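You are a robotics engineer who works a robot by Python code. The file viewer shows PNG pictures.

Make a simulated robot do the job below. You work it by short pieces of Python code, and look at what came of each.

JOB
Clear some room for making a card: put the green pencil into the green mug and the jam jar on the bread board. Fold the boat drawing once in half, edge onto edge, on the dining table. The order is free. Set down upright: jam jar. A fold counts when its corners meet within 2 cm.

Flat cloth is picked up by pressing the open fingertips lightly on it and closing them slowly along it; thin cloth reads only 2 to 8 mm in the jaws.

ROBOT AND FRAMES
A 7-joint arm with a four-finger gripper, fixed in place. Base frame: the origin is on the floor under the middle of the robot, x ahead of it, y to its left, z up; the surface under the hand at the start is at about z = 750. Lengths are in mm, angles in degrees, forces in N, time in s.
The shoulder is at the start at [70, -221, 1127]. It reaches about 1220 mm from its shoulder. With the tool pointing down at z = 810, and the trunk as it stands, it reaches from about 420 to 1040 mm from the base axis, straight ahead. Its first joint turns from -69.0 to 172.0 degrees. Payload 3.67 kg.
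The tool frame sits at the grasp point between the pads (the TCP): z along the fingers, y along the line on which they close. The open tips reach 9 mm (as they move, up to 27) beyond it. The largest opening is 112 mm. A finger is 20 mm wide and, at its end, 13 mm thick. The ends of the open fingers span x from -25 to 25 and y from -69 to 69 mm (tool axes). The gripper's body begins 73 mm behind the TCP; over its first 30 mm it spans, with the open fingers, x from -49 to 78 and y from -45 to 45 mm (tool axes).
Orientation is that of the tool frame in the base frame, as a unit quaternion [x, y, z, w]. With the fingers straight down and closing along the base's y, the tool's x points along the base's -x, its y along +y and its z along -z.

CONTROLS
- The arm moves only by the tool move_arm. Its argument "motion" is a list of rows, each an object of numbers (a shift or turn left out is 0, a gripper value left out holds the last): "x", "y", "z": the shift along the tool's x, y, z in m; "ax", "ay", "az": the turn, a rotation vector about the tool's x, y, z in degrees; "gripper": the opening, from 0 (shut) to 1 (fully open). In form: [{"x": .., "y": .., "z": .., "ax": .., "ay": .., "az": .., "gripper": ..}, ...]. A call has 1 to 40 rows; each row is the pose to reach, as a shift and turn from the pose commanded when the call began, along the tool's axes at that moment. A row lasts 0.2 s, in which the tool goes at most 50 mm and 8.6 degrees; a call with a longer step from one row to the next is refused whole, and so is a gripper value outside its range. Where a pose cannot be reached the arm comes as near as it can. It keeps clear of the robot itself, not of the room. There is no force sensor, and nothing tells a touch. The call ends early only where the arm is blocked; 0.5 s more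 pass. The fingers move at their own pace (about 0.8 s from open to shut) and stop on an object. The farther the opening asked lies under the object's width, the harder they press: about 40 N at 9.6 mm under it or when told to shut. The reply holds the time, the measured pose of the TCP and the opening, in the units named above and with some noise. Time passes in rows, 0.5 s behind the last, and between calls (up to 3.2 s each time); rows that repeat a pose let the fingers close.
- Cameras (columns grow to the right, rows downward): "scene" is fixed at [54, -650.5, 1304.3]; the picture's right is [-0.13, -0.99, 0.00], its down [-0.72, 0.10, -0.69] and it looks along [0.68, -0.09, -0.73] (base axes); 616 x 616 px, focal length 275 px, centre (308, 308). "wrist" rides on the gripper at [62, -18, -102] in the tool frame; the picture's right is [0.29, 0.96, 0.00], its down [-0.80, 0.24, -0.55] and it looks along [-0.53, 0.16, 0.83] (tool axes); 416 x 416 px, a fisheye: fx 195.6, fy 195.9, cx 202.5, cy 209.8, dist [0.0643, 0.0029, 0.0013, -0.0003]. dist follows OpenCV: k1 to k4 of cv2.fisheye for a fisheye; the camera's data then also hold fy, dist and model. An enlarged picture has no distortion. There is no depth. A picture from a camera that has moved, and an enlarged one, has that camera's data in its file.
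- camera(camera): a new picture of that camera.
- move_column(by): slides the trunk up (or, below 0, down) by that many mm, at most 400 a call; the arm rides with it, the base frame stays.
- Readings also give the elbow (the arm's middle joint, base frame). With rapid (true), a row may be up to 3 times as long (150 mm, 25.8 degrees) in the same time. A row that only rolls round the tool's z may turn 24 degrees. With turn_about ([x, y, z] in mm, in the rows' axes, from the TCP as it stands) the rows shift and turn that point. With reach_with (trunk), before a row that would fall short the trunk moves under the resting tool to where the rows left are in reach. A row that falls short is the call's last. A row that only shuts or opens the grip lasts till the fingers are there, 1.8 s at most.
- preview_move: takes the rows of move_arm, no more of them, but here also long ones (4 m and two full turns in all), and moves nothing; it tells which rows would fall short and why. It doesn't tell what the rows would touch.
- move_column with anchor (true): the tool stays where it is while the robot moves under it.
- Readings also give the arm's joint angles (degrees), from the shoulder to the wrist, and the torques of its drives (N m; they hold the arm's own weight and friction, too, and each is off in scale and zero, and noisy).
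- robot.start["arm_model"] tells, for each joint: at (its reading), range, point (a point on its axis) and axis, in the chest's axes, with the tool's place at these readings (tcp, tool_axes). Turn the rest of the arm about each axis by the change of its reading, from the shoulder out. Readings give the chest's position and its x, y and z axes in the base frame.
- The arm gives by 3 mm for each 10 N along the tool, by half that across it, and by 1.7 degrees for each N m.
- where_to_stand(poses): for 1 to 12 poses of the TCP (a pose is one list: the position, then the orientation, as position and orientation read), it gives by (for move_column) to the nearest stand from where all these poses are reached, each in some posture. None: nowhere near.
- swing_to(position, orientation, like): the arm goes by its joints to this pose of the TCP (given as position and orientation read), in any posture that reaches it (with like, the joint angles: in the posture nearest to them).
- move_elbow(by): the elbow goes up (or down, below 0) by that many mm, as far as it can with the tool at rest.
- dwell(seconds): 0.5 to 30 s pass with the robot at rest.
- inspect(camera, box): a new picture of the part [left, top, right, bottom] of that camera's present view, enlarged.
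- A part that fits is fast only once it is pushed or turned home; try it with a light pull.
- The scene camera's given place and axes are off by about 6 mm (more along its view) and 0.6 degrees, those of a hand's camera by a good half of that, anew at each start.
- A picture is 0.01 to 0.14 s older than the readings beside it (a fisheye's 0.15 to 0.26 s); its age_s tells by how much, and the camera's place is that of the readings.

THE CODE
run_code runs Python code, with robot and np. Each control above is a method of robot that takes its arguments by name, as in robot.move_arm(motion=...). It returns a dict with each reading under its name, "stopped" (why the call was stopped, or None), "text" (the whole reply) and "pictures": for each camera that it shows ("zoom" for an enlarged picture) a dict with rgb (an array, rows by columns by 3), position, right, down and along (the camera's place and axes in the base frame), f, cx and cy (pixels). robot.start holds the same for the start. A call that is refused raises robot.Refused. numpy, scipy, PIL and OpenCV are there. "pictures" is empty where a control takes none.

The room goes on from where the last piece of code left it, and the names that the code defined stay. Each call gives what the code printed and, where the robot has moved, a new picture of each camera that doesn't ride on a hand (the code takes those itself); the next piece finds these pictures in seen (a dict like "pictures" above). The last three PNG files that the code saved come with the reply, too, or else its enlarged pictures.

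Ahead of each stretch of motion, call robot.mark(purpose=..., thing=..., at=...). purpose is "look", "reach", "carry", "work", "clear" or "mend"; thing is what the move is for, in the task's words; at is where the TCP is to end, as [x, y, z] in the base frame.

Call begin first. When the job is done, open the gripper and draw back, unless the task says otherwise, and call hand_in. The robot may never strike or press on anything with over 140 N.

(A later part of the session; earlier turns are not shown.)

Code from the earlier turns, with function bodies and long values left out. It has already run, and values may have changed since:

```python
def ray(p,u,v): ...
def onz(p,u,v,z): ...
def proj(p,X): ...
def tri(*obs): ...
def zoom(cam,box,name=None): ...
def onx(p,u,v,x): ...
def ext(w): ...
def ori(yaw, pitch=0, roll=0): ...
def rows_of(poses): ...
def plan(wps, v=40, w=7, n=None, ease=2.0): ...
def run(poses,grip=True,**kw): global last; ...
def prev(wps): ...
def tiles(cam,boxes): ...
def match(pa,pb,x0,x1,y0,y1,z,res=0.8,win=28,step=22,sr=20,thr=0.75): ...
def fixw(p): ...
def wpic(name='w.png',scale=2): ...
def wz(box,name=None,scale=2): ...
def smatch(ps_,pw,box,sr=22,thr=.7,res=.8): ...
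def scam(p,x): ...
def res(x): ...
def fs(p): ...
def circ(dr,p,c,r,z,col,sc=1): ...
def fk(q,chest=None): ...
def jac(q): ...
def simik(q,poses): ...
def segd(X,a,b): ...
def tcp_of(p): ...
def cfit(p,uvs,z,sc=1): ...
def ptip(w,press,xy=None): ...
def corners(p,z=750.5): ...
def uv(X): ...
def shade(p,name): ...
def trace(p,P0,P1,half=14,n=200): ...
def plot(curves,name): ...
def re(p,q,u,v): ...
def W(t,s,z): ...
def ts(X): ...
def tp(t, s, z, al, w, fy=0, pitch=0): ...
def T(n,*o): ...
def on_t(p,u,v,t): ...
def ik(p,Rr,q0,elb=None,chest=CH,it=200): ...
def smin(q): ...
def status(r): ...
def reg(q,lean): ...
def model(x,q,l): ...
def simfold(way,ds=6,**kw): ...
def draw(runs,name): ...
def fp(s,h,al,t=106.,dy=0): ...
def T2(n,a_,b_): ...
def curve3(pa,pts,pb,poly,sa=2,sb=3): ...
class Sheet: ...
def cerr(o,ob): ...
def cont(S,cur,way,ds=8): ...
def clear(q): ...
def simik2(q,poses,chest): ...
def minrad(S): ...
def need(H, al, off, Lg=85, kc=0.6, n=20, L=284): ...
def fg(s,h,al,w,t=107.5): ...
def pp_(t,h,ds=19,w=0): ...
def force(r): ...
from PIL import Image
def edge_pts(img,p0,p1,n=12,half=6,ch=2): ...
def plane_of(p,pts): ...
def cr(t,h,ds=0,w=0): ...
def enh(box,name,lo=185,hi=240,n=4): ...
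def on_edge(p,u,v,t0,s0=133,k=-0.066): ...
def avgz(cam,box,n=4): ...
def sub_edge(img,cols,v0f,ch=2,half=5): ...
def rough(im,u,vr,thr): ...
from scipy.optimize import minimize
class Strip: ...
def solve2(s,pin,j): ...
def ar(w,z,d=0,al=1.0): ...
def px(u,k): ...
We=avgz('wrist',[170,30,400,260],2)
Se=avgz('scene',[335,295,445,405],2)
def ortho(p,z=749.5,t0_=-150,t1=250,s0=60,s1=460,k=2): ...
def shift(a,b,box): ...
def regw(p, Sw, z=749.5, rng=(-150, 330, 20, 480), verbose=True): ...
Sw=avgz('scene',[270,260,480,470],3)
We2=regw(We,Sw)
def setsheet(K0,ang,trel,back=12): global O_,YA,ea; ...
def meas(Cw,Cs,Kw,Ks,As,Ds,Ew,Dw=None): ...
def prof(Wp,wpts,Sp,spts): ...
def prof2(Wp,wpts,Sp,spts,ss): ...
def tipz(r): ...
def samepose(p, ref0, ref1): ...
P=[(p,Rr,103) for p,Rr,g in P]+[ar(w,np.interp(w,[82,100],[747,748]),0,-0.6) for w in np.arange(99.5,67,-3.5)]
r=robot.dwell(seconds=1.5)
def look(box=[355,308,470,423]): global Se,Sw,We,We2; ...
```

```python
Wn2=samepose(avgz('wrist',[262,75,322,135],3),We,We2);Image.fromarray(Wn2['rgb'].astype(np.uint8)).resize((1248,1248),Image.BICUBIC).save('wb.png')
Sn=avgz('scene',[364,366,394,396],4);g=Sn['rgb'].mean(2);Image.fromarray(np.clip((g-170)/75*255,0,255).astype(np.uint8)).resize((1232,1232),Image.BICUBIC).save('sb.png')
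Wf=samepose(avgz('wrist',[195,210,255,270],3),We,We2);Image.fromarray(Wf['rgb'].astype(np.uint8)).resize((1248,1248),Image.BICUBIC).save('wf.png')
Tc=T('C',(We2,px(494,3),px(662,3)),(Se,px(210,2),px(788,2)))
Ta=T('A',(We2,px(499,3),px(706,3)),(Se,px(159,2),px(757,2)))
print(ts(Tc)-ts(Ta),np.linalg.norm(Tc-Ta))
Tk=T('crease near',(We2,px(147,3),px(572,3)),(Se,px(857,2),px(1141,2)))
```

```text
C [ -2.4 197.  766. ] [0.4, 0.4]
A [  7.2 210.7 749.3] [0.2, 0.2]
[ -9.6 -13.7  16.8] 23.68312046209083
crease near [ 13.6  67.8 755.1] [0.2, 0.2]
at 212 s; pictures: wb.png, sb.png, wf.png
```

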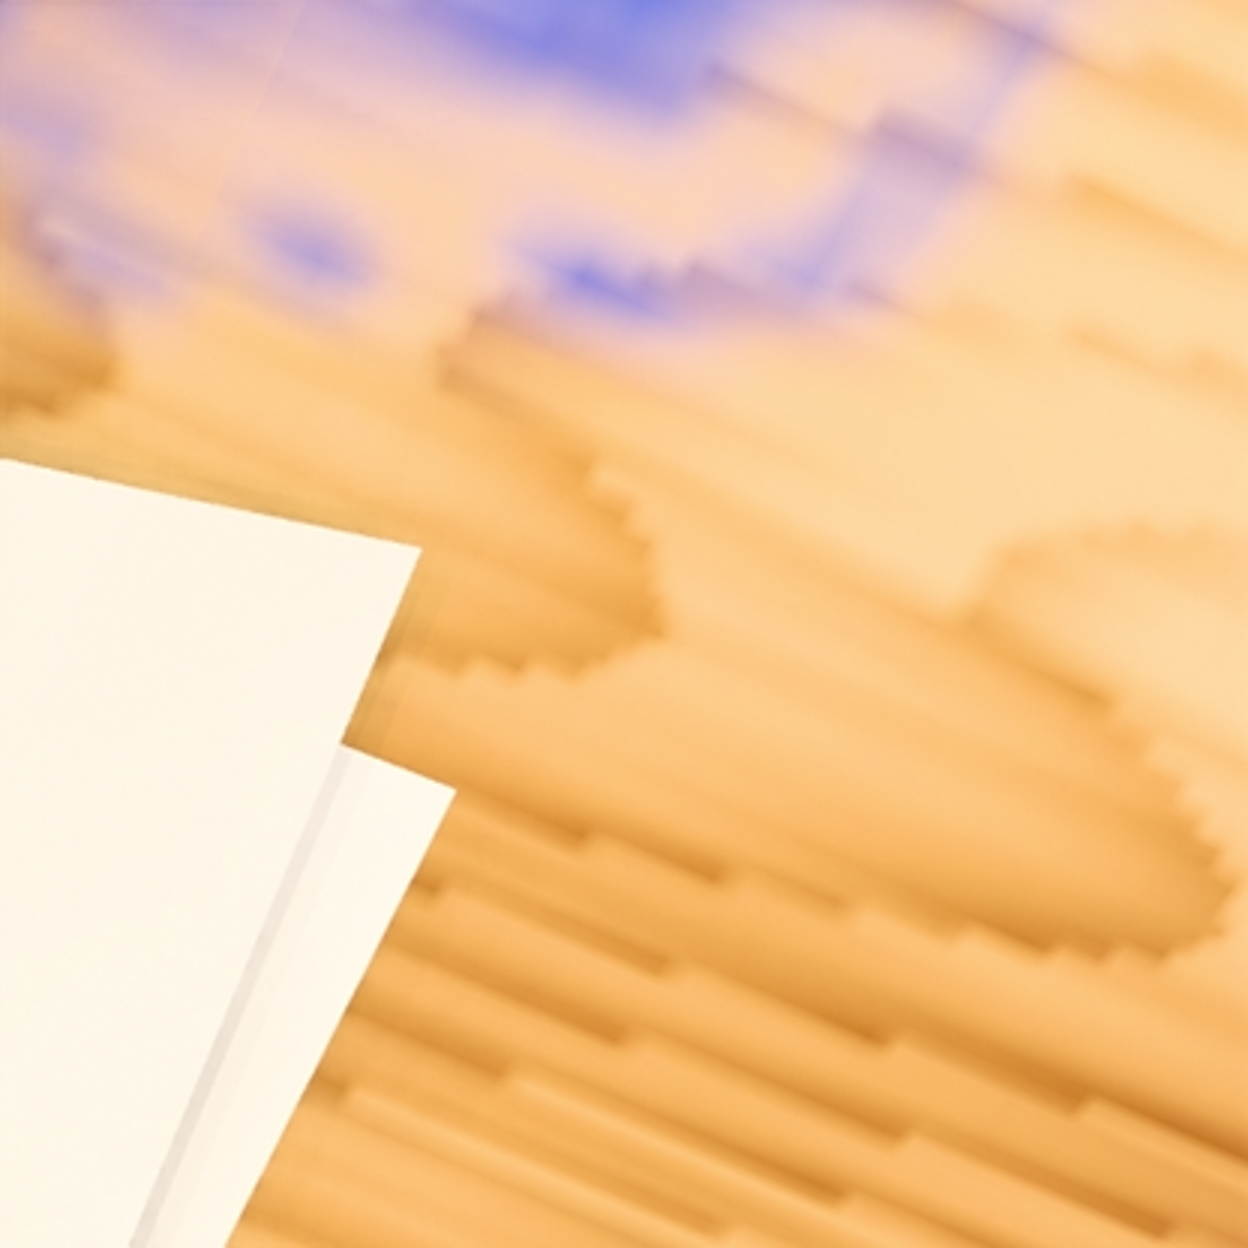

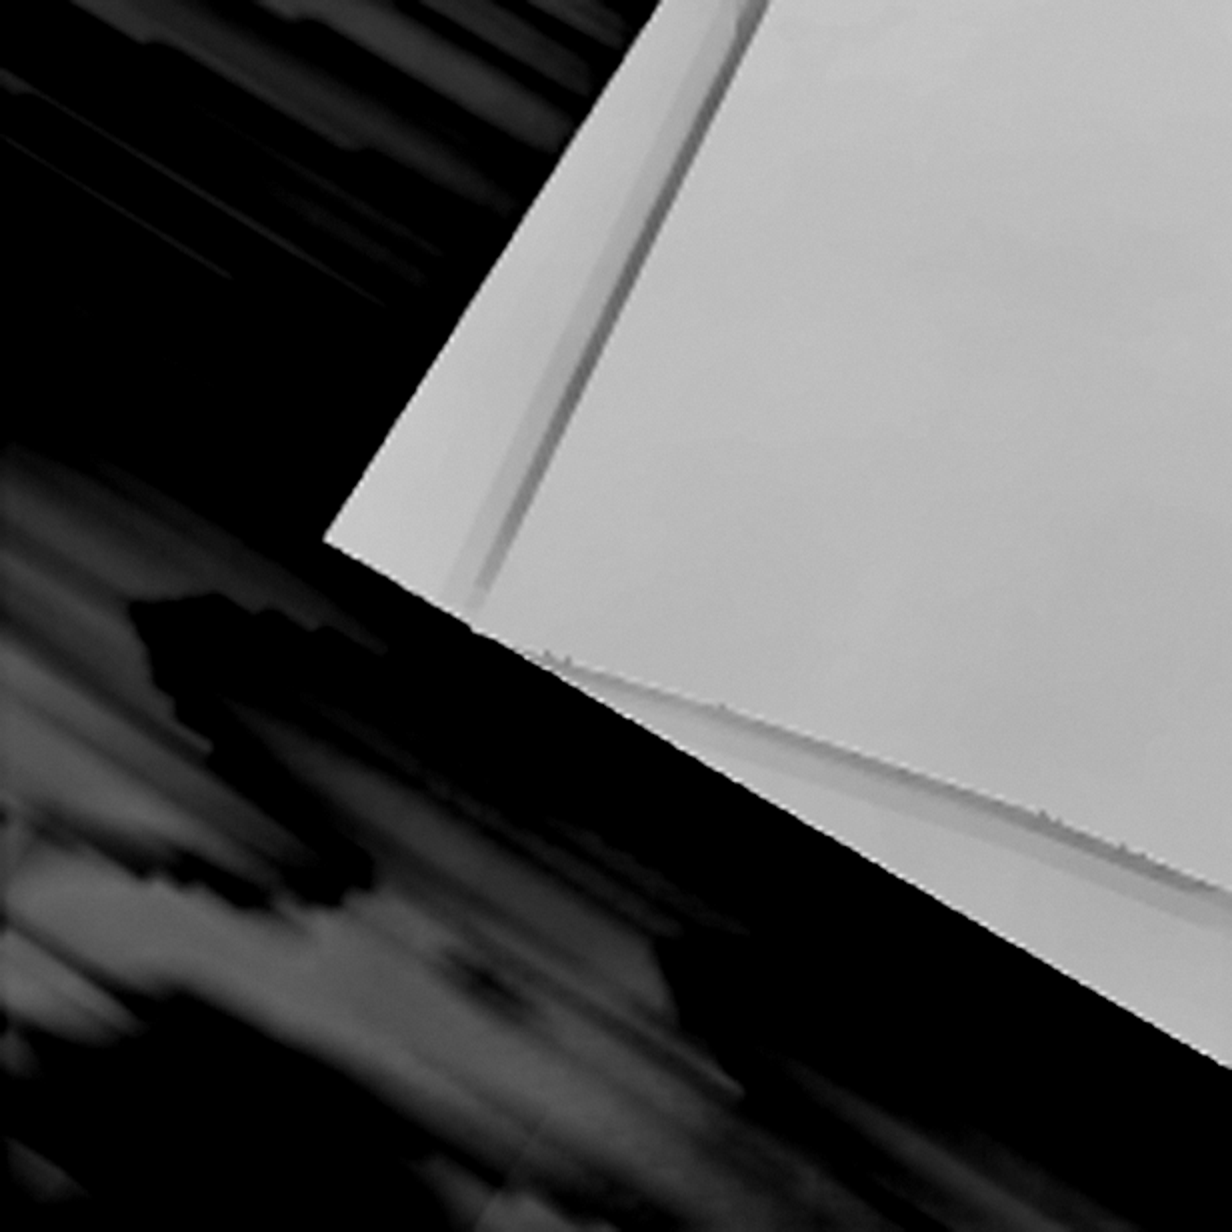

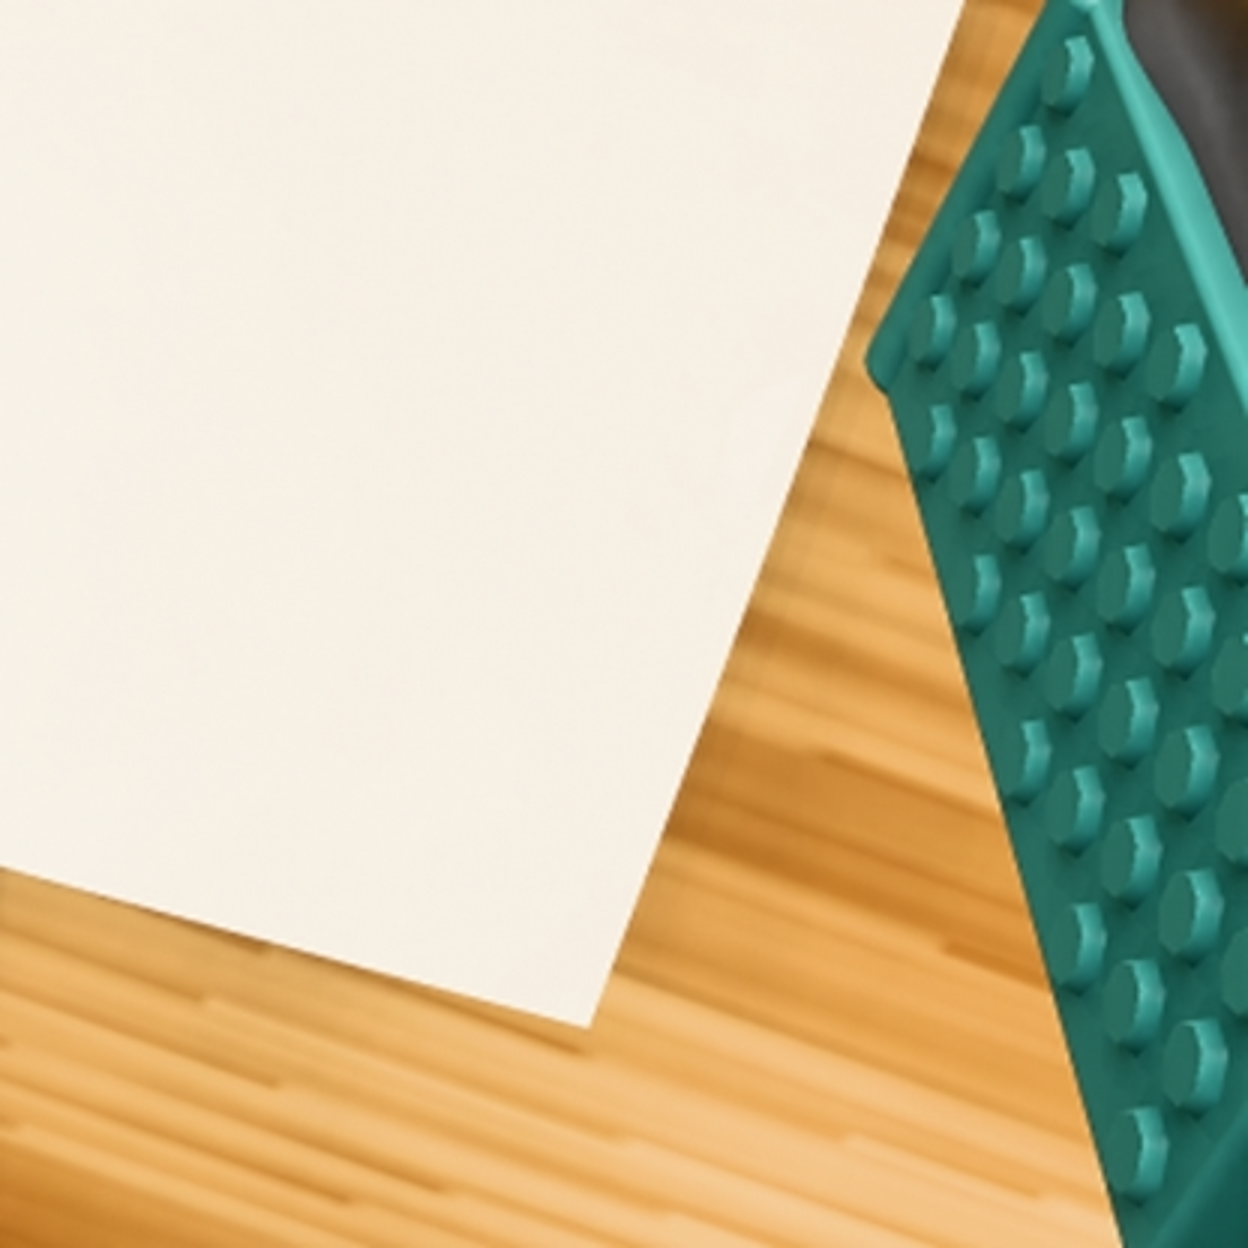

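```python
Wg=samepose(avgz('wrist',[205,90,325,260],4),We,We2);a=Wg['rgb'].mean(2)
print(np.percentile(a,[50,70,80,90,99]))
Image.fromarray(np.clip((a-np.percentile(a,85)+22)/30*255,0,255).astype(np.uint8)).resize((1248,1248),Image.BICUBIC).save('wb.png')
print('cam',ts(We2['position']))
sp=np.array([(857,1141),(835,1114),(806,1085),(735,1030),(640,969),(590,936),(490,885),(360,833),(300,813),(210,788)])/2
wp=edge_pts(We['rgb'].astype(np.uint8),(51,191),(163,220),24,half=6)
print(prof2(We2,wp,Se,sp,67.8+np.array([6,15,30,45,60,75,90,105,120])).round(1))
print('crease',[ts(onz(Se,u,v,755)).round(1) for u,v in edge_pts(Se['rgb'].astype(np.uint8),(430,565),(583,178),9,half=14)])
print('far corner',[ts(onz(Wf,px(591,3),px(1028,3),z)).round(1) for z in (750,760,770,780)])
```

```text
[192.1 237.6 240.1 243.2 246.4]
cam [ 23.3 154.4 967.3]
[[ 13.2  73.8 760.3]
 [ 12.9  82.8 764.5]
 [ 11.7  97.8 769.3]
 [ 10.4 112.8 772.1]
 [  9.  127.8 774.4]
 [  7.1 142.8 774.9]
 [  4.8 157.8 773.4]
 [  2.2 172.8 771.5]
 [ -0.4 187.8 767.7]]
crease [array([ 16.1,  67.7, 755. ]), array([ 38.8,  70. , 755. ]), array([ 62.6,  72. , 755. ]), array([ 87.7,  73.3, 755. ]), array([114.2,  74.1, 755. ]), array([142.2,  74.5, 755. ]), array([171.5,  75.2, 755. ]), array([202.3,  76.1, 755. ]), array([234.8,  77.5, 755. ])]
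far corner [array([234. , 234.7, 750. ]), array([224.3, 231. , 760. ]), array([214.6, 227.3, 770. ]), array([204.9, 223.6, 780. ])]
at 212 s; pictures: wb.png
```

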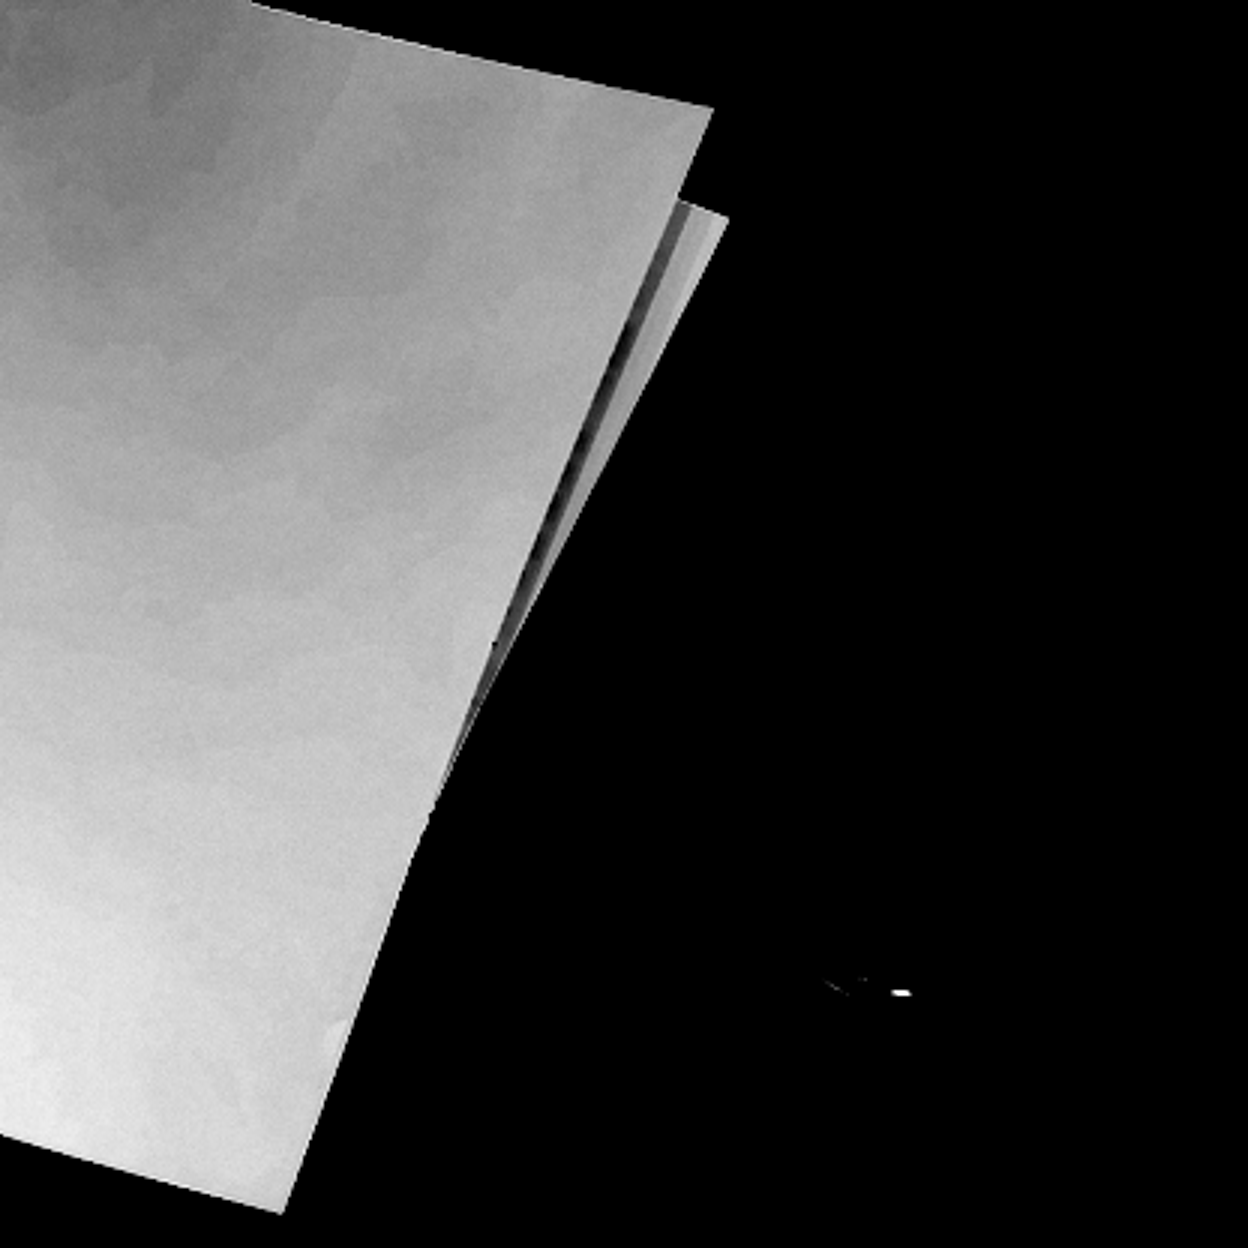

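```python
class Shell:
    def __init__(s,teff=8,Lg=92,pat='alt',rest=115,ni=10,nj=7):
        s.ni,s.nj=ni,nj;s.hi=297/ni;s.hj=210/nj;idx=np.arange((ni+1)*(nj+1)).reshape(ni+1,nj+1);s.idx=idx
        s.U=np.array([(j*s.hj,(i-ni/2)*s.hi) for i in range(ni+1) for j in range(nj+1)])
        T_=[]
        for i in range(ni):
            for j in range(nj):
                a,b,c,d=idx[i,j],idx[i,j+1],idx[i+1,j+1],idx[i+1,j]
                if pat=='u1' or (pat=='alt' and (i+j)%2==0): T_+=[(a,b,c),(a,c,d)]
                else: T_+=[(a,b,d),(b,c,d)]
        ed={}
        for t in T_:
            for k in range(3): ed.setdefault(tuple(sorted((t[k],t[(k+1)%3]))),[]).append((t[k],t[(k+1)%3],t[(k+2)%3]))
        s.E=np.array(list(ed));s.L0=np.linalg.norm(s.U[s.E[:,0]]-s.U[s.E[:,1]],axis=1);s.L=s.L0.copy()
        s.H=np.array([(v[0][0],v[0][1],v[0][2],v[1][2]) for v in ed.values() if len(v)==2])
        D=Lg**3;s.D=D;s.kh=D*np.linalg.norm(s.U[s.H[:,0]]-s.U[s.H[:,1]],axis=1)**2/(s.hi*s.hj);s.ke=12*D/teff**2
        s.m=np.zeros(len(s.U))
        for t in T_: s.m[list(t)]+=s.hi*s.hj/6
        s.cre=(np.abs(s.U[s.H[:,0],1])<1e-6)&(np.abs(s.U[s.H[:,1],1])<1e-6)
        s.X=s.start();th=s.ang(s.X)[0];s.sg=np.sign(th[s.cre][0]);s.r=np.where(s.cre,s.sg*np.radians(rest),0.)
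        s.top=idx[ni//2+1:].ravel();s.bot=idx[:ni//2][::-1].ravel()
    def start(s,a=15):
        v=s.U[:,1];a=np.radians(a);return np.c_[s.U[:,0],np.abs(v)*np.where(v>0,np.cos(a),1),np.where(v>0,v*np.sin(a),0)]
    def ang(s,X):
        a,b,c,d=[X[s.H[:,k]] for k in range(4)];e=b-a;n1=np.cross(e,c-a);n2=np.cross(d-a,e);l=np.linalg.norm(e,axis=1)
        th=np.arctan2((np.cross(n1,n2)*e).sum(1)/l,(n1*n2).sum(1))
        gc=-n1*(l/(n1*n1).sum(1))[:,None];gd=-n2*(l/(n2*n2).sum(1))[:,None]
        u=(((c-a)*e).sum(1)/l**2)[:,None];w=(((d-a)*e).sum(1)/l**2)[:,None]
        return th,(-(1-u)*gc-(1-w)*gd,-u*gc-w*gd,gc,gd)
    def f(s,x,pins=None):
        X=x.reshape(-1,3);G=np.zeros_like(X);d=X[s.E[:,1]]-X[s.E[:,0]];l=np.linalg.norm(d,axis=1);E=.5*s.ke*((l-s.L)**2).sum()
        F=(s.ke*(l-s.L)/l)[:,None]*d;np.add.at(G,s.E[:,1],F);np.add.at(G,s.E[:,0],-F)
        th,gs=s.ang(X);dt=(th-s.r+np.pi)%(2*np.pi)-np.pi;E+=.5*(s.kh*dt*dt).sum()
        for k in range(4): np.add.at(G,s.H[:,k],(s.kh*dt)[:,None]*gs[k])
        E+=s.m@X[:,2];G[:,2]+=s.m;K=2e4
        p=np.minimum(X[:,2],0);E+=.5*K*(p*p).sum();G[:,2]+=K*p
        p=np.minimum(X[s.top,2]-X[s.bot,2]-1,0);E+=.5*K*(p*p).sum();G[s.top,2]+=K*p;G[s.bot,2]-=K*p
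        if pins:
            for n,ax,val in pins: q=X[n,ax]-val;E+=.5*5*K*q*q;G[n,ax]+=5*K*q
        return E/1e4,G.ravel()/1e4
    def relax(s,pins=None,it=3000):
        s.X=minimize(s.f,s.X.ravel(),args=(pins,),jac=True,method='L-BFGS-B',options=dict(maxiter=it,maxfun=it*2,ftol=1e-14,gtol=1e-5,maxcor=30)).x.reshape(-1,3);return s
    def rep(s,n=''):
        G=s.X[s.idx];ta=G[0,-1]-G[0,0];ta[2]=0;ta/=np.linalg.norm(ta);M=np.array([ta,[-ta[1],ta[0],0],[0,0,1]])
        g=(G[-1]-G[0])@M.T;print(n,'near',g[0].round(0),'far',g[-1].round(0),'edge z',g[:,2].round(0),'near side z',G[s.ni//2:,0,2].round(0))
    def shrink(s,rows,prof):
        # shorten the cells of these rows along the sheet, by prof(t) mm in all
        for k,(a,b) in enumerate(s.E):
            d=s.U[b]-s.U[a];i=int(((s.U[a,1]+s.U[b,1])/2+148.5)//s.hi)
            if abs(d[1])>1 and i in rows:
                dv=np.sqrt(s.L[k]**2-d[0]**2)-prof((s.U[a,0]+s.U[b,0])/2)/len(rows);s.L[k]=np.hypot(d[0],dv)
        return s
bump=lambda c,w,a:(lambda t:a*np.exp(-((t-c)/w)**2))
for te in (5,12):
    print('teff',te)
    Shell(te).relax().rep('plain')
    Shell(te).shrink([5,6,7],bump(105,45,3)).relax().rep('top mid 3')
    Shell(te).shrink([5,6,7],bump(105,45,6)).relax().rep('top mid 6')
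    Shell(te).shrink([5],bump(105,45,3)).shrink([4],bump(105,45,3)).relax().rep('dent 3')
    Shell(te).shrink([5,6],bump(105,45,3)).shrink([3,4],bump(105,45,3)).relax().rep('both 3')
    Shell(te).shrink([5,6],bump(70,50,8)).relax().rep('top near 8')
```

```text
teff 5
plain near [-0. -3. 14.] far [-0. -2. 13.] edge z [14. 14. 14. 14. 14. 13. 13. 13.] near side z [ 9. 22. 24. 23. 19. 14.]
top mid 3 near [ 0. -4. 12.] far [-0. -4. 11.] edge z [12. 11. 10.  8.  8.  9. 11. 11.] near side z [ 9. 23. 26. 24. 18. 12.]
top mid 6 near [ 0. -6.  8.] far [-0. -6.  9.] edge z [8. 6. 4. 1. 1. 4. 7. 9.] near side z [ 8. 23. 27. 25. 17.  8.]
dent 3 near [-0. -2. 10.] far [-0. -2.  9.] edge z [10. 10. 10. 10.  9.  9.  9.  9.] near side z [ 9. 21. 23. 21. 16. 10.]
both 3 near [-0. -2.  9.] far [-0. -2.  9.] edge z [9. 9. 8. 8. 8. 8. 9. 9.] near side z [10. 22. 24. 21. 16.  9.]
top near 8 near [ -3. -10.  11.] far [-4. -4.  5.] edge z [11.  6.  3.  2.  3.  5.  6.  5.] near side z [ 7. 26. 29. 25. 18. 11.]
teff 12
plain near [-0. -2.  8.] far [-0. -2.  6.] edge z [8. 8. 8. 8. 8. 8. 7. 6.] near side z [ 9. 21. 23. 20. 14.  8.]
top mid 3 near [ 0. -3. 10.] far [-0. -3.  8.] edge z [10.  9.  9.  8.  8.  8.  9.  8.] near side z [ 9. 22. 24. 22. 16. 10.]
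top mid 6 near [ 0. -5. 10.] far [-1. -4.  9.] edge z [10.  9.  7.  6.  6.  7.  8.  9.] near side z [ 8. 22. 26. 23. 17. 10.]
dent 3 near [-0. -2.  7.] far [-0. -2.  5.] edge z [7. 6. 6. 6. 6. 6. 6. 5.] near side z [10. 21. 22. 19. 13.  7.]
both 3 near [-0. -2.  8.] far [-0. -2.  6.] edge z [8. 8. 7. 7. 7. 7. 7. 6.] near side z [10. 22. 23. 20. 14.  8.]
top near 8 near [-2. -8. 11.] far [-3. -4.  9.] edge z [11.  9.  7.  7.  8.  9.  9.  9.] near side z [ 7. 23. 26. 24. 18. 11.]
at 212 s; pictures: none, as the robot has not moved
```

```python
def mk(te=5,rest=108,**k): return Shell(te,rest=rest,**k)
for te in (2.5,5):
    print('teff',te)
    mk(te).relax().rep('plain')
    mk(te).shrink([5,6,7],bump(105,45,3)).relax().rep('top mid 3')
    mk(te).shrink([5,6,7],bump(105,45,6)).relax().rep('top mid 6')
    mk(te).shrink([5,6,7],bump(105,45,-3)).relax().rep('top mid -3')
    mk(te).shrink([5],bump(105,45,3)).shrink([4],bump(105,45,3)).relax().rep('dent 3')
    mk(te).shrink([5,6],bump(105,45,3)).shrink([3,4],bump(105,45,3)).relax().rep('both 3')
    mk(te).shrink([5,6],bump(105,45,5)).shrink([3,4],bump(105,45,3)).relax().rep('both 5/3')
    mk(te).shrink([5,6],bump(105,45,5)).shrink([3,4],bump(105,45,3)).shrink([5,6],bump(60,50,7)).relax().rep('+ near 7')
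    mk(te).shrink([5,6],bump(105,45,5)).shrink([3,4],bump(105,45,3)).shrink([5,6],bump(60,50,7)).shrink([5,6],bump(150,50,7)).relax().rep('+ near 7 far 7')
    mk(te).shrink([5,6],bump(105,45,5)).shrink([3,4],bump(105,45,3)).shrink([5,6],bump(60,50,7)).shrink([5,6],bump(200,40,6)).relax().rep('+ near 7 far edge 6')
```

```text
teff 2.5
plain near [-0. -7. 45.] far [-0. -7. 44.] edge z [45. 45. 45. 44. 44. 44. 44. 44.] near side z [ 7. 25. 35. 40. 42. 45.]
top mid 3 near [ 0. -8. 40.] far [ 0. -8. 40.] edge z [40. 39. 37. 35. 35. 37. 39. 40.] near side z [ 7. 26. 35. 40. 40. 40.]
top mid 6 near [ 1. -8. 30.] far [ 0. -9. 32.] edge z [30. 28. 25. 22. 22. 26. 30. 32.] near side z [ 7. 26. 35. 37. 34. 30.]
top mid -3 near [ 0. -5. 36.] far [-0. -5. 35.] edge z [36. 37. 38. 39. 38. 37. 36. 35.] near side z [ 8. 24. 33. 36. 36. 36.]
dent 3 near [-0. -4. 31.] far [-0. -3. 31.] edge z [31. 31. 31. 31. 31. 31. 31. 31.] near side z [ 9. 25. 32. 34. 33. 31.]
both 3 near [ 1. -0. 17.] far [ 1. -1. 17.] edge z [17. 16. 15. 14. 15. 16. 17. 17.] near side z [17. 29. 31. 29. 23. 17.]
both 5/3 near [ 2. -1. 16.] far [ 2. -3. 17.] edge z [16. 14. 12. 11. 11. 14. 16. 17.] near side z [16. 29. 32. 28. 22. 16.]
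+ near 7 near [ -4. -10.  19.] far [-6. -2. 15.] edge z [19. 14. 10.  8.  9. 12. 14. 15.] near side z [10. 30. 34. 31. 25. 19.]
+ near 7 far 7 near [ -1. -11.  31.] far [-2. -8. 29.] edge z [31. 26. 22. 19. 18. 20. 25. 29.] near side z [ 8. 28. 36. 37. 34. 31.]
+ near 7 far edge 6 near [ -5. -10.  27.] far [-5. -2. 24.] edge z [27. 22. 19. 18. 21. 23. 24. 24.] near side z [ 9. 29. 35. 34. 30. 27.]
teff 5
plain near [-0. -5. 36.] far [-0. -5. 35.] edge z [36. 36. 36. 36. 36. 35. 35. 35.] near side z [ 8. 25. 32. 36. 36. 36.]
top mid 3 near [ 0. -6. 34.] far [-0. -6. 33.] edge z [34. 33. 31. 30. 30. 31. 32. 33.] near side z [ 8. 26. 34. 37. 36. 34.]
top mid 6 near [ 0. -8. 27.] far [-0. -8. 27.] edge z [27. 25. 22. 20. 19. 22. 25. 27.] near side z [ 8. 26. 34. 35. 32. 27.]
top mid -3 near [-0. -4. 29.] far [-0. -4. 28.] edge z [29. 30. 31. 31. 31. 30. 29. 28.] near side z [ 9. 24. 30. 32. 31. 29.]
dent 3 near [-0. -4. 31.] far [-0. -4. 30.] edge z [31. 31. 31. 30. 30. 30. 30. 30.] near side z [ 9. 25. 31. 33. 32. 31.]
both 3 near [-0. -4. 30.] far [-0. -4. 30.] edge z [30. 30. 29. 28. 28. 29. 29. 30.] near side z [ 9. 25. 32. 33. 32. 30.]
both 5/3 near [-0. -5. 28.] far [-0. -5. 28.] edge z [28. 27. 25. 24. 24. 26. 27. 28.] near side z [ 8. 25. 32. 33. 30. 28.]
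+ near 7 near [ -3. -11.  26.] far [-3. -5. 23.] edge z [26. 22. 18. 17. 18. 21. 22. 23.] near side z [ 8. 28. 35. 35. 30. 26.]
+ near 7 far 7 near [ -0. -12.  36.] far [ -1. -11.  35.] edge z [36. 32. 28. 26. 26. 28. 31. 35.] near side z [ 6. 27. 36. 39. 37. 36.]
+ near 7 far edge 6 near [  0. -10.  27.] far [ -0. -10.  23.] edge z [27. 23. 21. 20. 22. 23. 23. 23.] near side z [ 9. 28. 34. 34. 30. 27.]
at 212 s; pictures: none, as the robot has not moved
```

```python
setsheet((13.6,69.0),3.0,40,back=-12)
robot.mark(purpose='mend',thing='boat drawing (smooth the top half back out)',at=[float(x) for x in ar(16,748,0,0.3)[0]])
r=run(plan([ar(16,800,0,0.3)],v=25,w=5))
status(r);print(tipz(r),force(r))
We=avgz('wrist',[170,90,400,320],3);Se=avgz('scene',[380,300,450,370],3);Sw=avgz('scene',[270,260,490,480],2)
We2=regw(We,Sw)
Image.fromarray(We['rgb'].astype(np.uint8)).resize((1248,1248),Image.BICUBIC).save('we.png')
g=Se['rgb'].mean(2);Image.fromarray(np.clip((g-190)/55*255,0,255).astype(np.uint8)).resize((1232,1232),Image.BICUBIC).save('se.png')
```

```text
t 214.7 pos [293.4, -938.9, 830.7] err [-1.   3.2  4.2] [-0.   0.1 -0.2] open 15.7 stopped None
  q [156.2, 45.6, -63.7, 94.1, 7.1, -35.2, -35.6] tau [17.63, -44.22, -2.05, -11.86, 0.28, 0.16, -0.13] elbow [220.7, -616.7, 1433.5]
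t 214.7 err [-1.   3.2  4.2] [-0.   0.1 -0.2] chest [-1.0, -20.3, 1129.3] q [156.2, 45.6, -63.7, 94.1, 7.1, -35.2, -35.6]
[array([ 49.9,  84.8, 804.2]), array([ 49.1, 100.4, 804.3])] [-0.4 -0.9  0.8]
197 [-0.4  0.6 -0.1 -0.5 -0.8 -0.1] 0.05
216 [ 0.   0.1 -0.  -0.  -0.   0. ] 0.05
210 [-0.  0.  0. -0. -0. -0.] 0.05
at 215 s; pictures: scene, we.png, se.png
```

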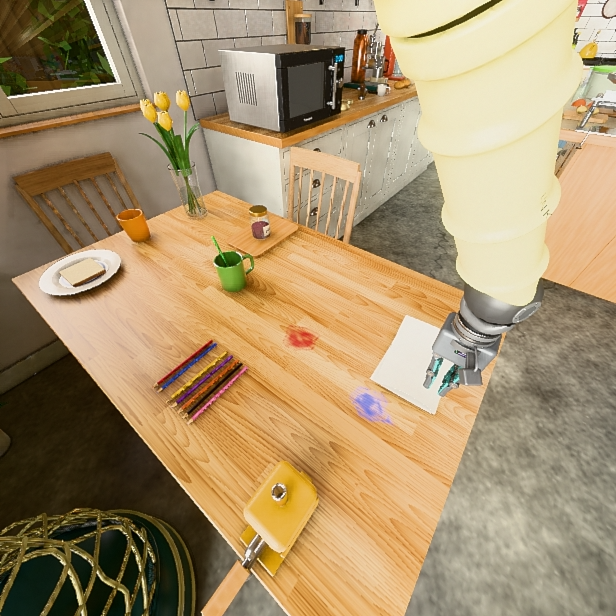

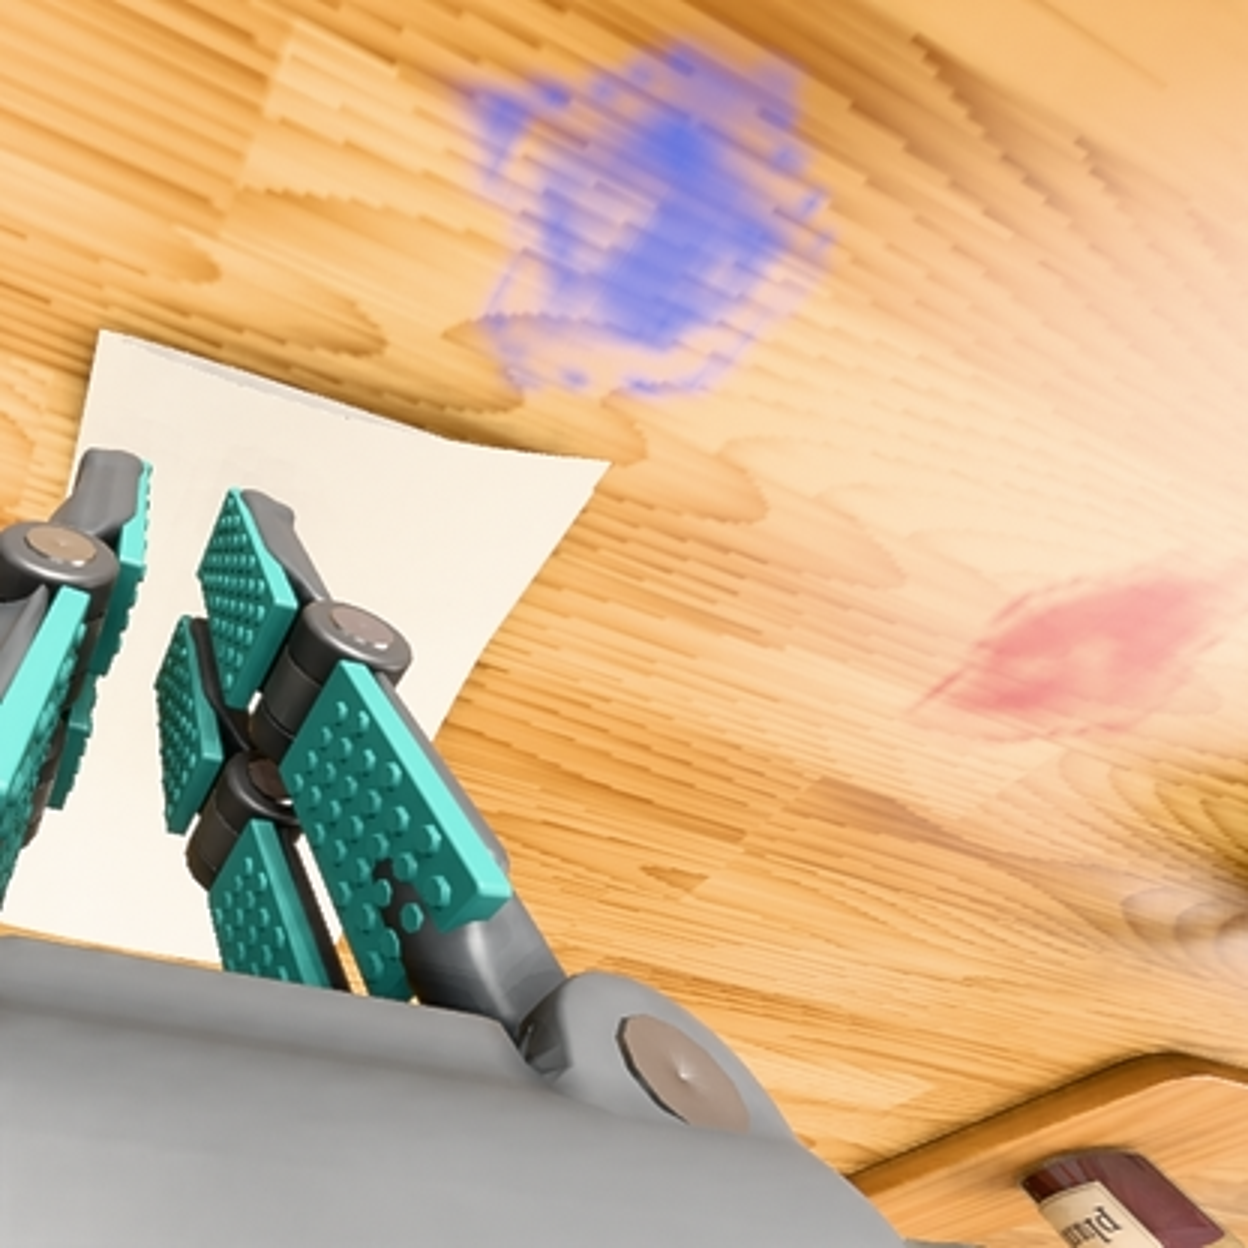

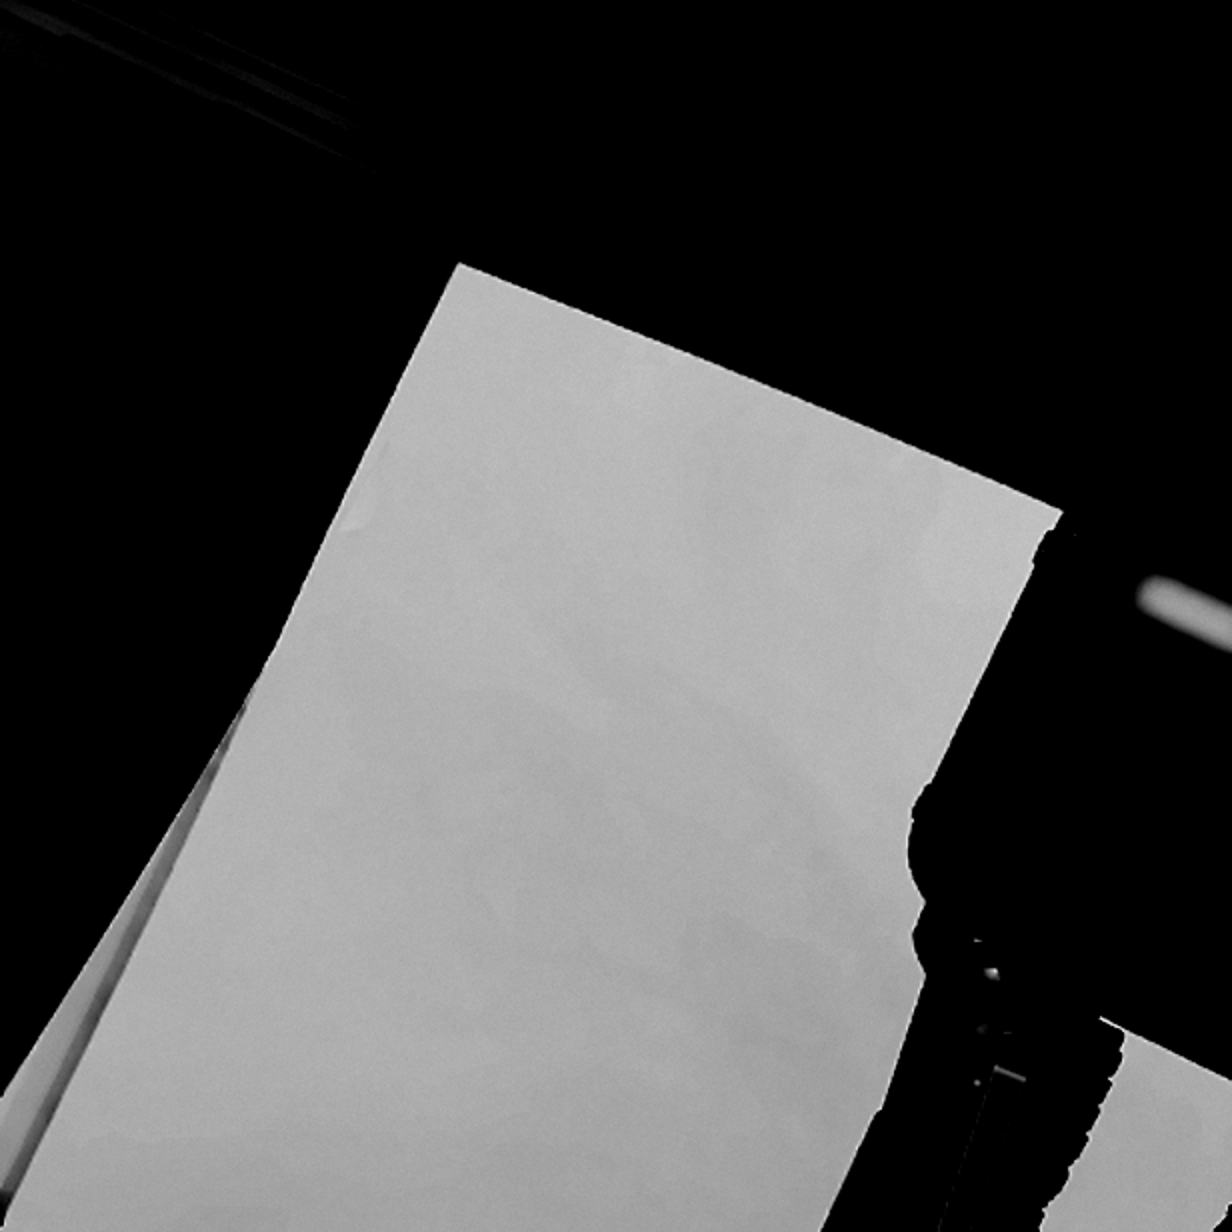

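```python
T('D',(Wf,px(591,3),px(1028,3)),(Se,px(459,2),px(263,2)))
T('D',(Wg,px(283,3),px(1214,3)),(Se,px(459,2),px(263,2)))
T('spot',(Wg,px(336,3),px(1030,3)),(Se,px(350,2),px(520,2)))
for z in (750,760,770,780): print(z,ts(onz(Se,px(459,2),px(263,2),z)).round(1),ts(onz(Se,px(350,2),px(520,2),z)).round(1))
print('bottom edge',[ts(onz(Se,px(u,2),px(v,2),750)).round(1) for u,v in ((0,1098),(120,905),(240,710))])
Wh=samepose(avgz('wrist',[225,255,275,305],3),We,We2);Image.fromarray(Wh['rgb'].astype(np.uint8)).resize((1248,1248),Image.BICUBIC).save('wb.png')
for z in (760,770,780,790): print(z,proj(Wh,onz(Se,px(459,2),px(263,2),z))*3)
Sx=avgz('scene',[392,314,416,338],6);g=Sx['rgb'].mean(2);Image.fromarray(np.clip((g-np.median(g[g>200])+10)/20*255,0,255).astype(np.uint8)).resize((1232,1232),Image.BICUBIC).save('sb.png')
```

```text
D [195.8 220.2 788.9] [0.4, 0.4]
D [197.9 220.6 786.4] [0.2, 0.2]
spot [160.3 215.4 769.2] [0.3, 0.3]
750 [234.  226.9 750. ] [177.1 218.2 750. ]
760 [224.  225.1 760. ] [168.2 216.6 760. ]
770 [214.1 223.4 770. ] [159.2 215.1 770. ]
780 [204.1 221.7 780. ] [150.3 213.5 780. ]
bottom edge [array([ 58.1, 212.3, 750. ]), array([ 95.5, 213.8, 750. ]), array([135.8, 215.6, 750. ])]
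760 [473.8 876.1]
770 [545.4 927.9]
780 [624.5 985.2]
790 [ 712.3 1048.7]
at 215 s; pictures: wb.png, sb.png
```

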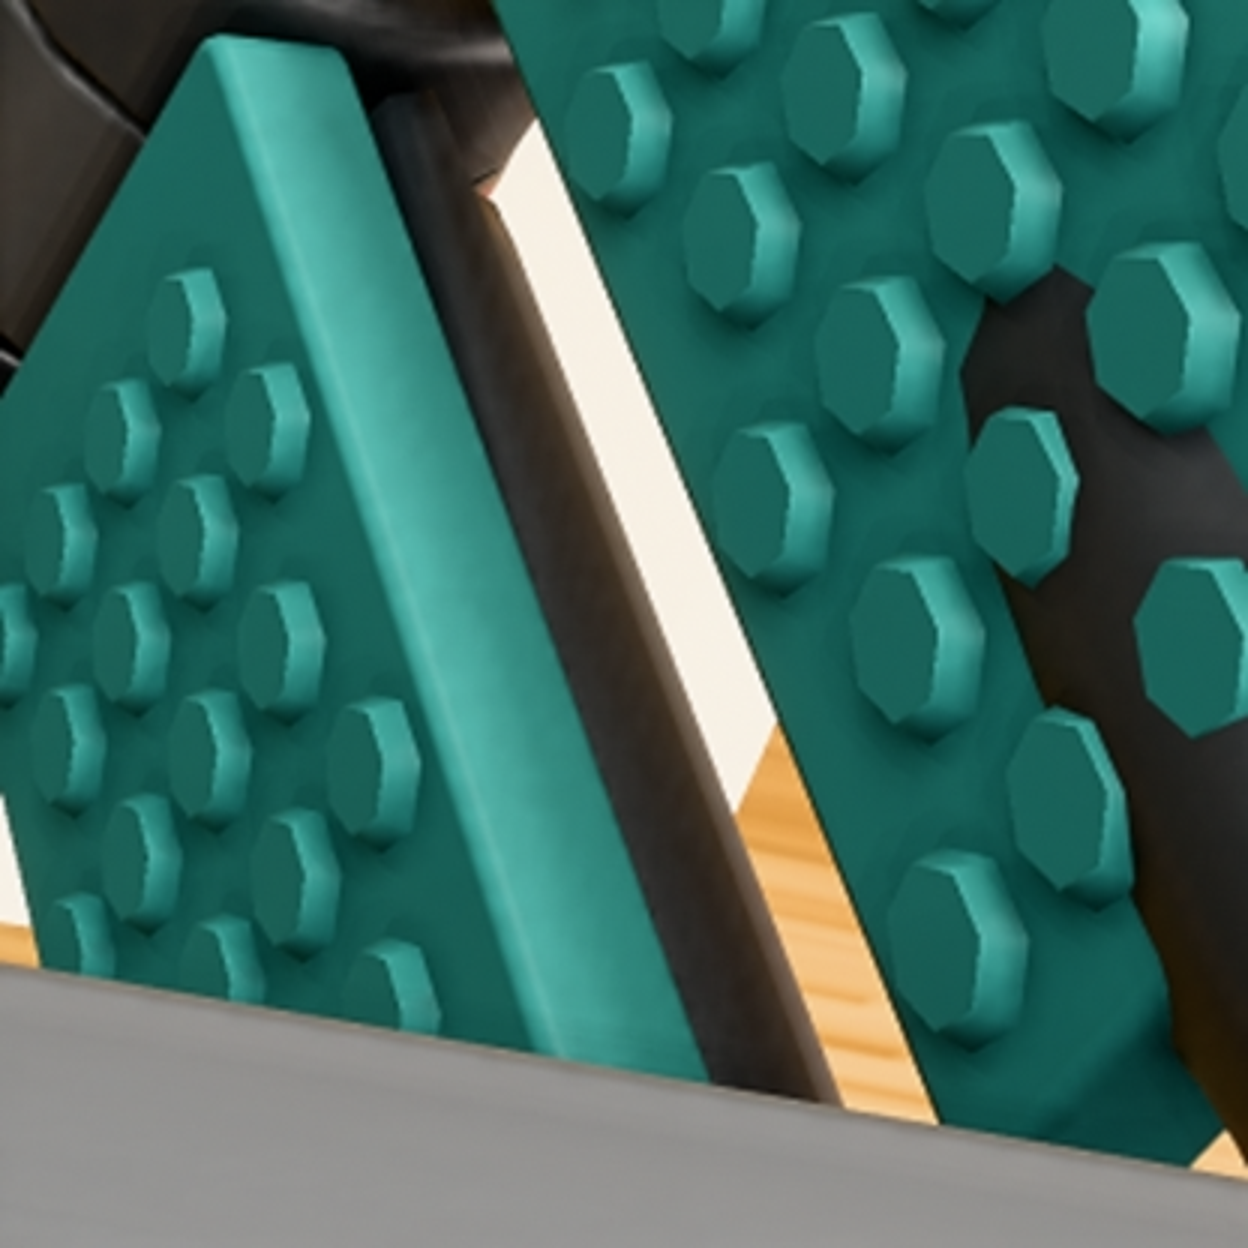

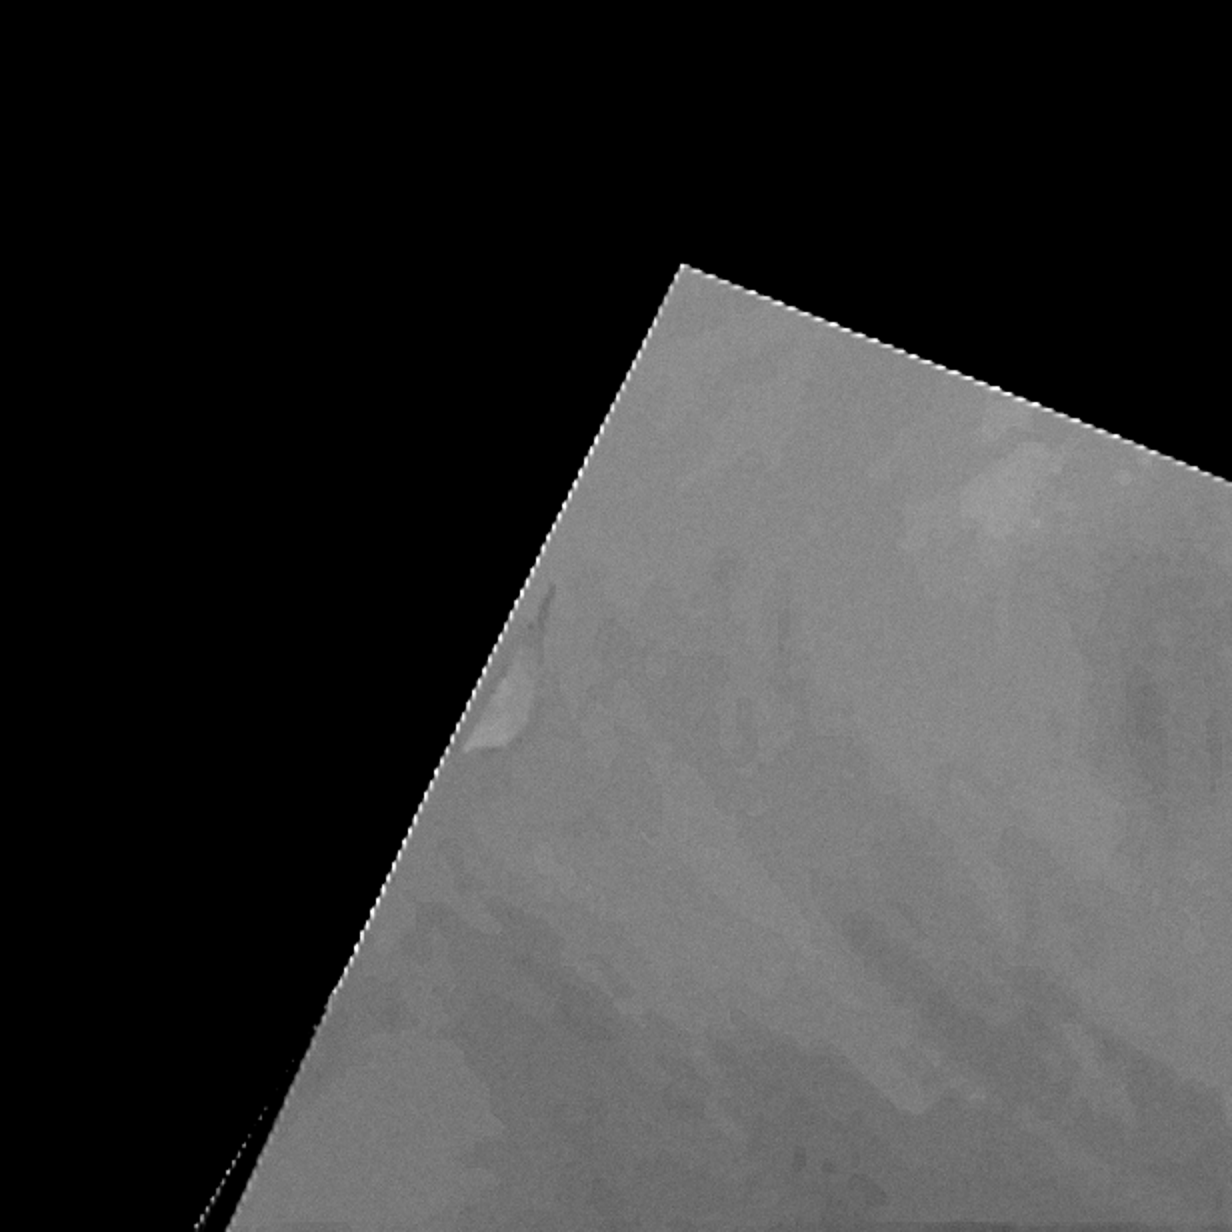

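```python
robot.mark(purpose='mend',thing='boat drawing (smooth the top half back out)',at=[float(x) for x in ar(52,745.5,-1,0.3)[0]])
P=plan([ar(16,745.5,-1,0.3)],v=14,w=5)+[ar(w,745.5,-1,0.3) for w in np.arange(20,53,4.)]
r=run(P)
status(r);print(tipz(r),force(r))
S6=fs(zoom('scene',[340,300,490,450],'s2.png'))
W6=wpic('w.png')
```

```text
t 218.0 pos [307.1, -926.9, 776.8] err [1.4 2.5 5.4] [-0.3  0.1 -0.2] open 52.0 stopped None
  q [151.3, 50.9, -58.8, 91.3, 6.4, -32.4, -34.2] tau [17.15, -40.72, -1.29, -10.16, 0.46, 0.0, -0.05] elbow [236.3, -645.2, 1387.9]
t 218.0 err [1.4 2.5 5.4] [-0.3  0.1 -0.2] chest [0.2, -3.4, 1130.1] q [151.3, 50.9, -58.8, 91.3, 6.4, -32.4, -34.2]
[array([ 52.1,  84.7, 750.8]), array([ 49.6, 136.7, 750.8])] [-0.9 -0.6  6. ]
at 218 s; pictures: scene, s2.png, w.png
```

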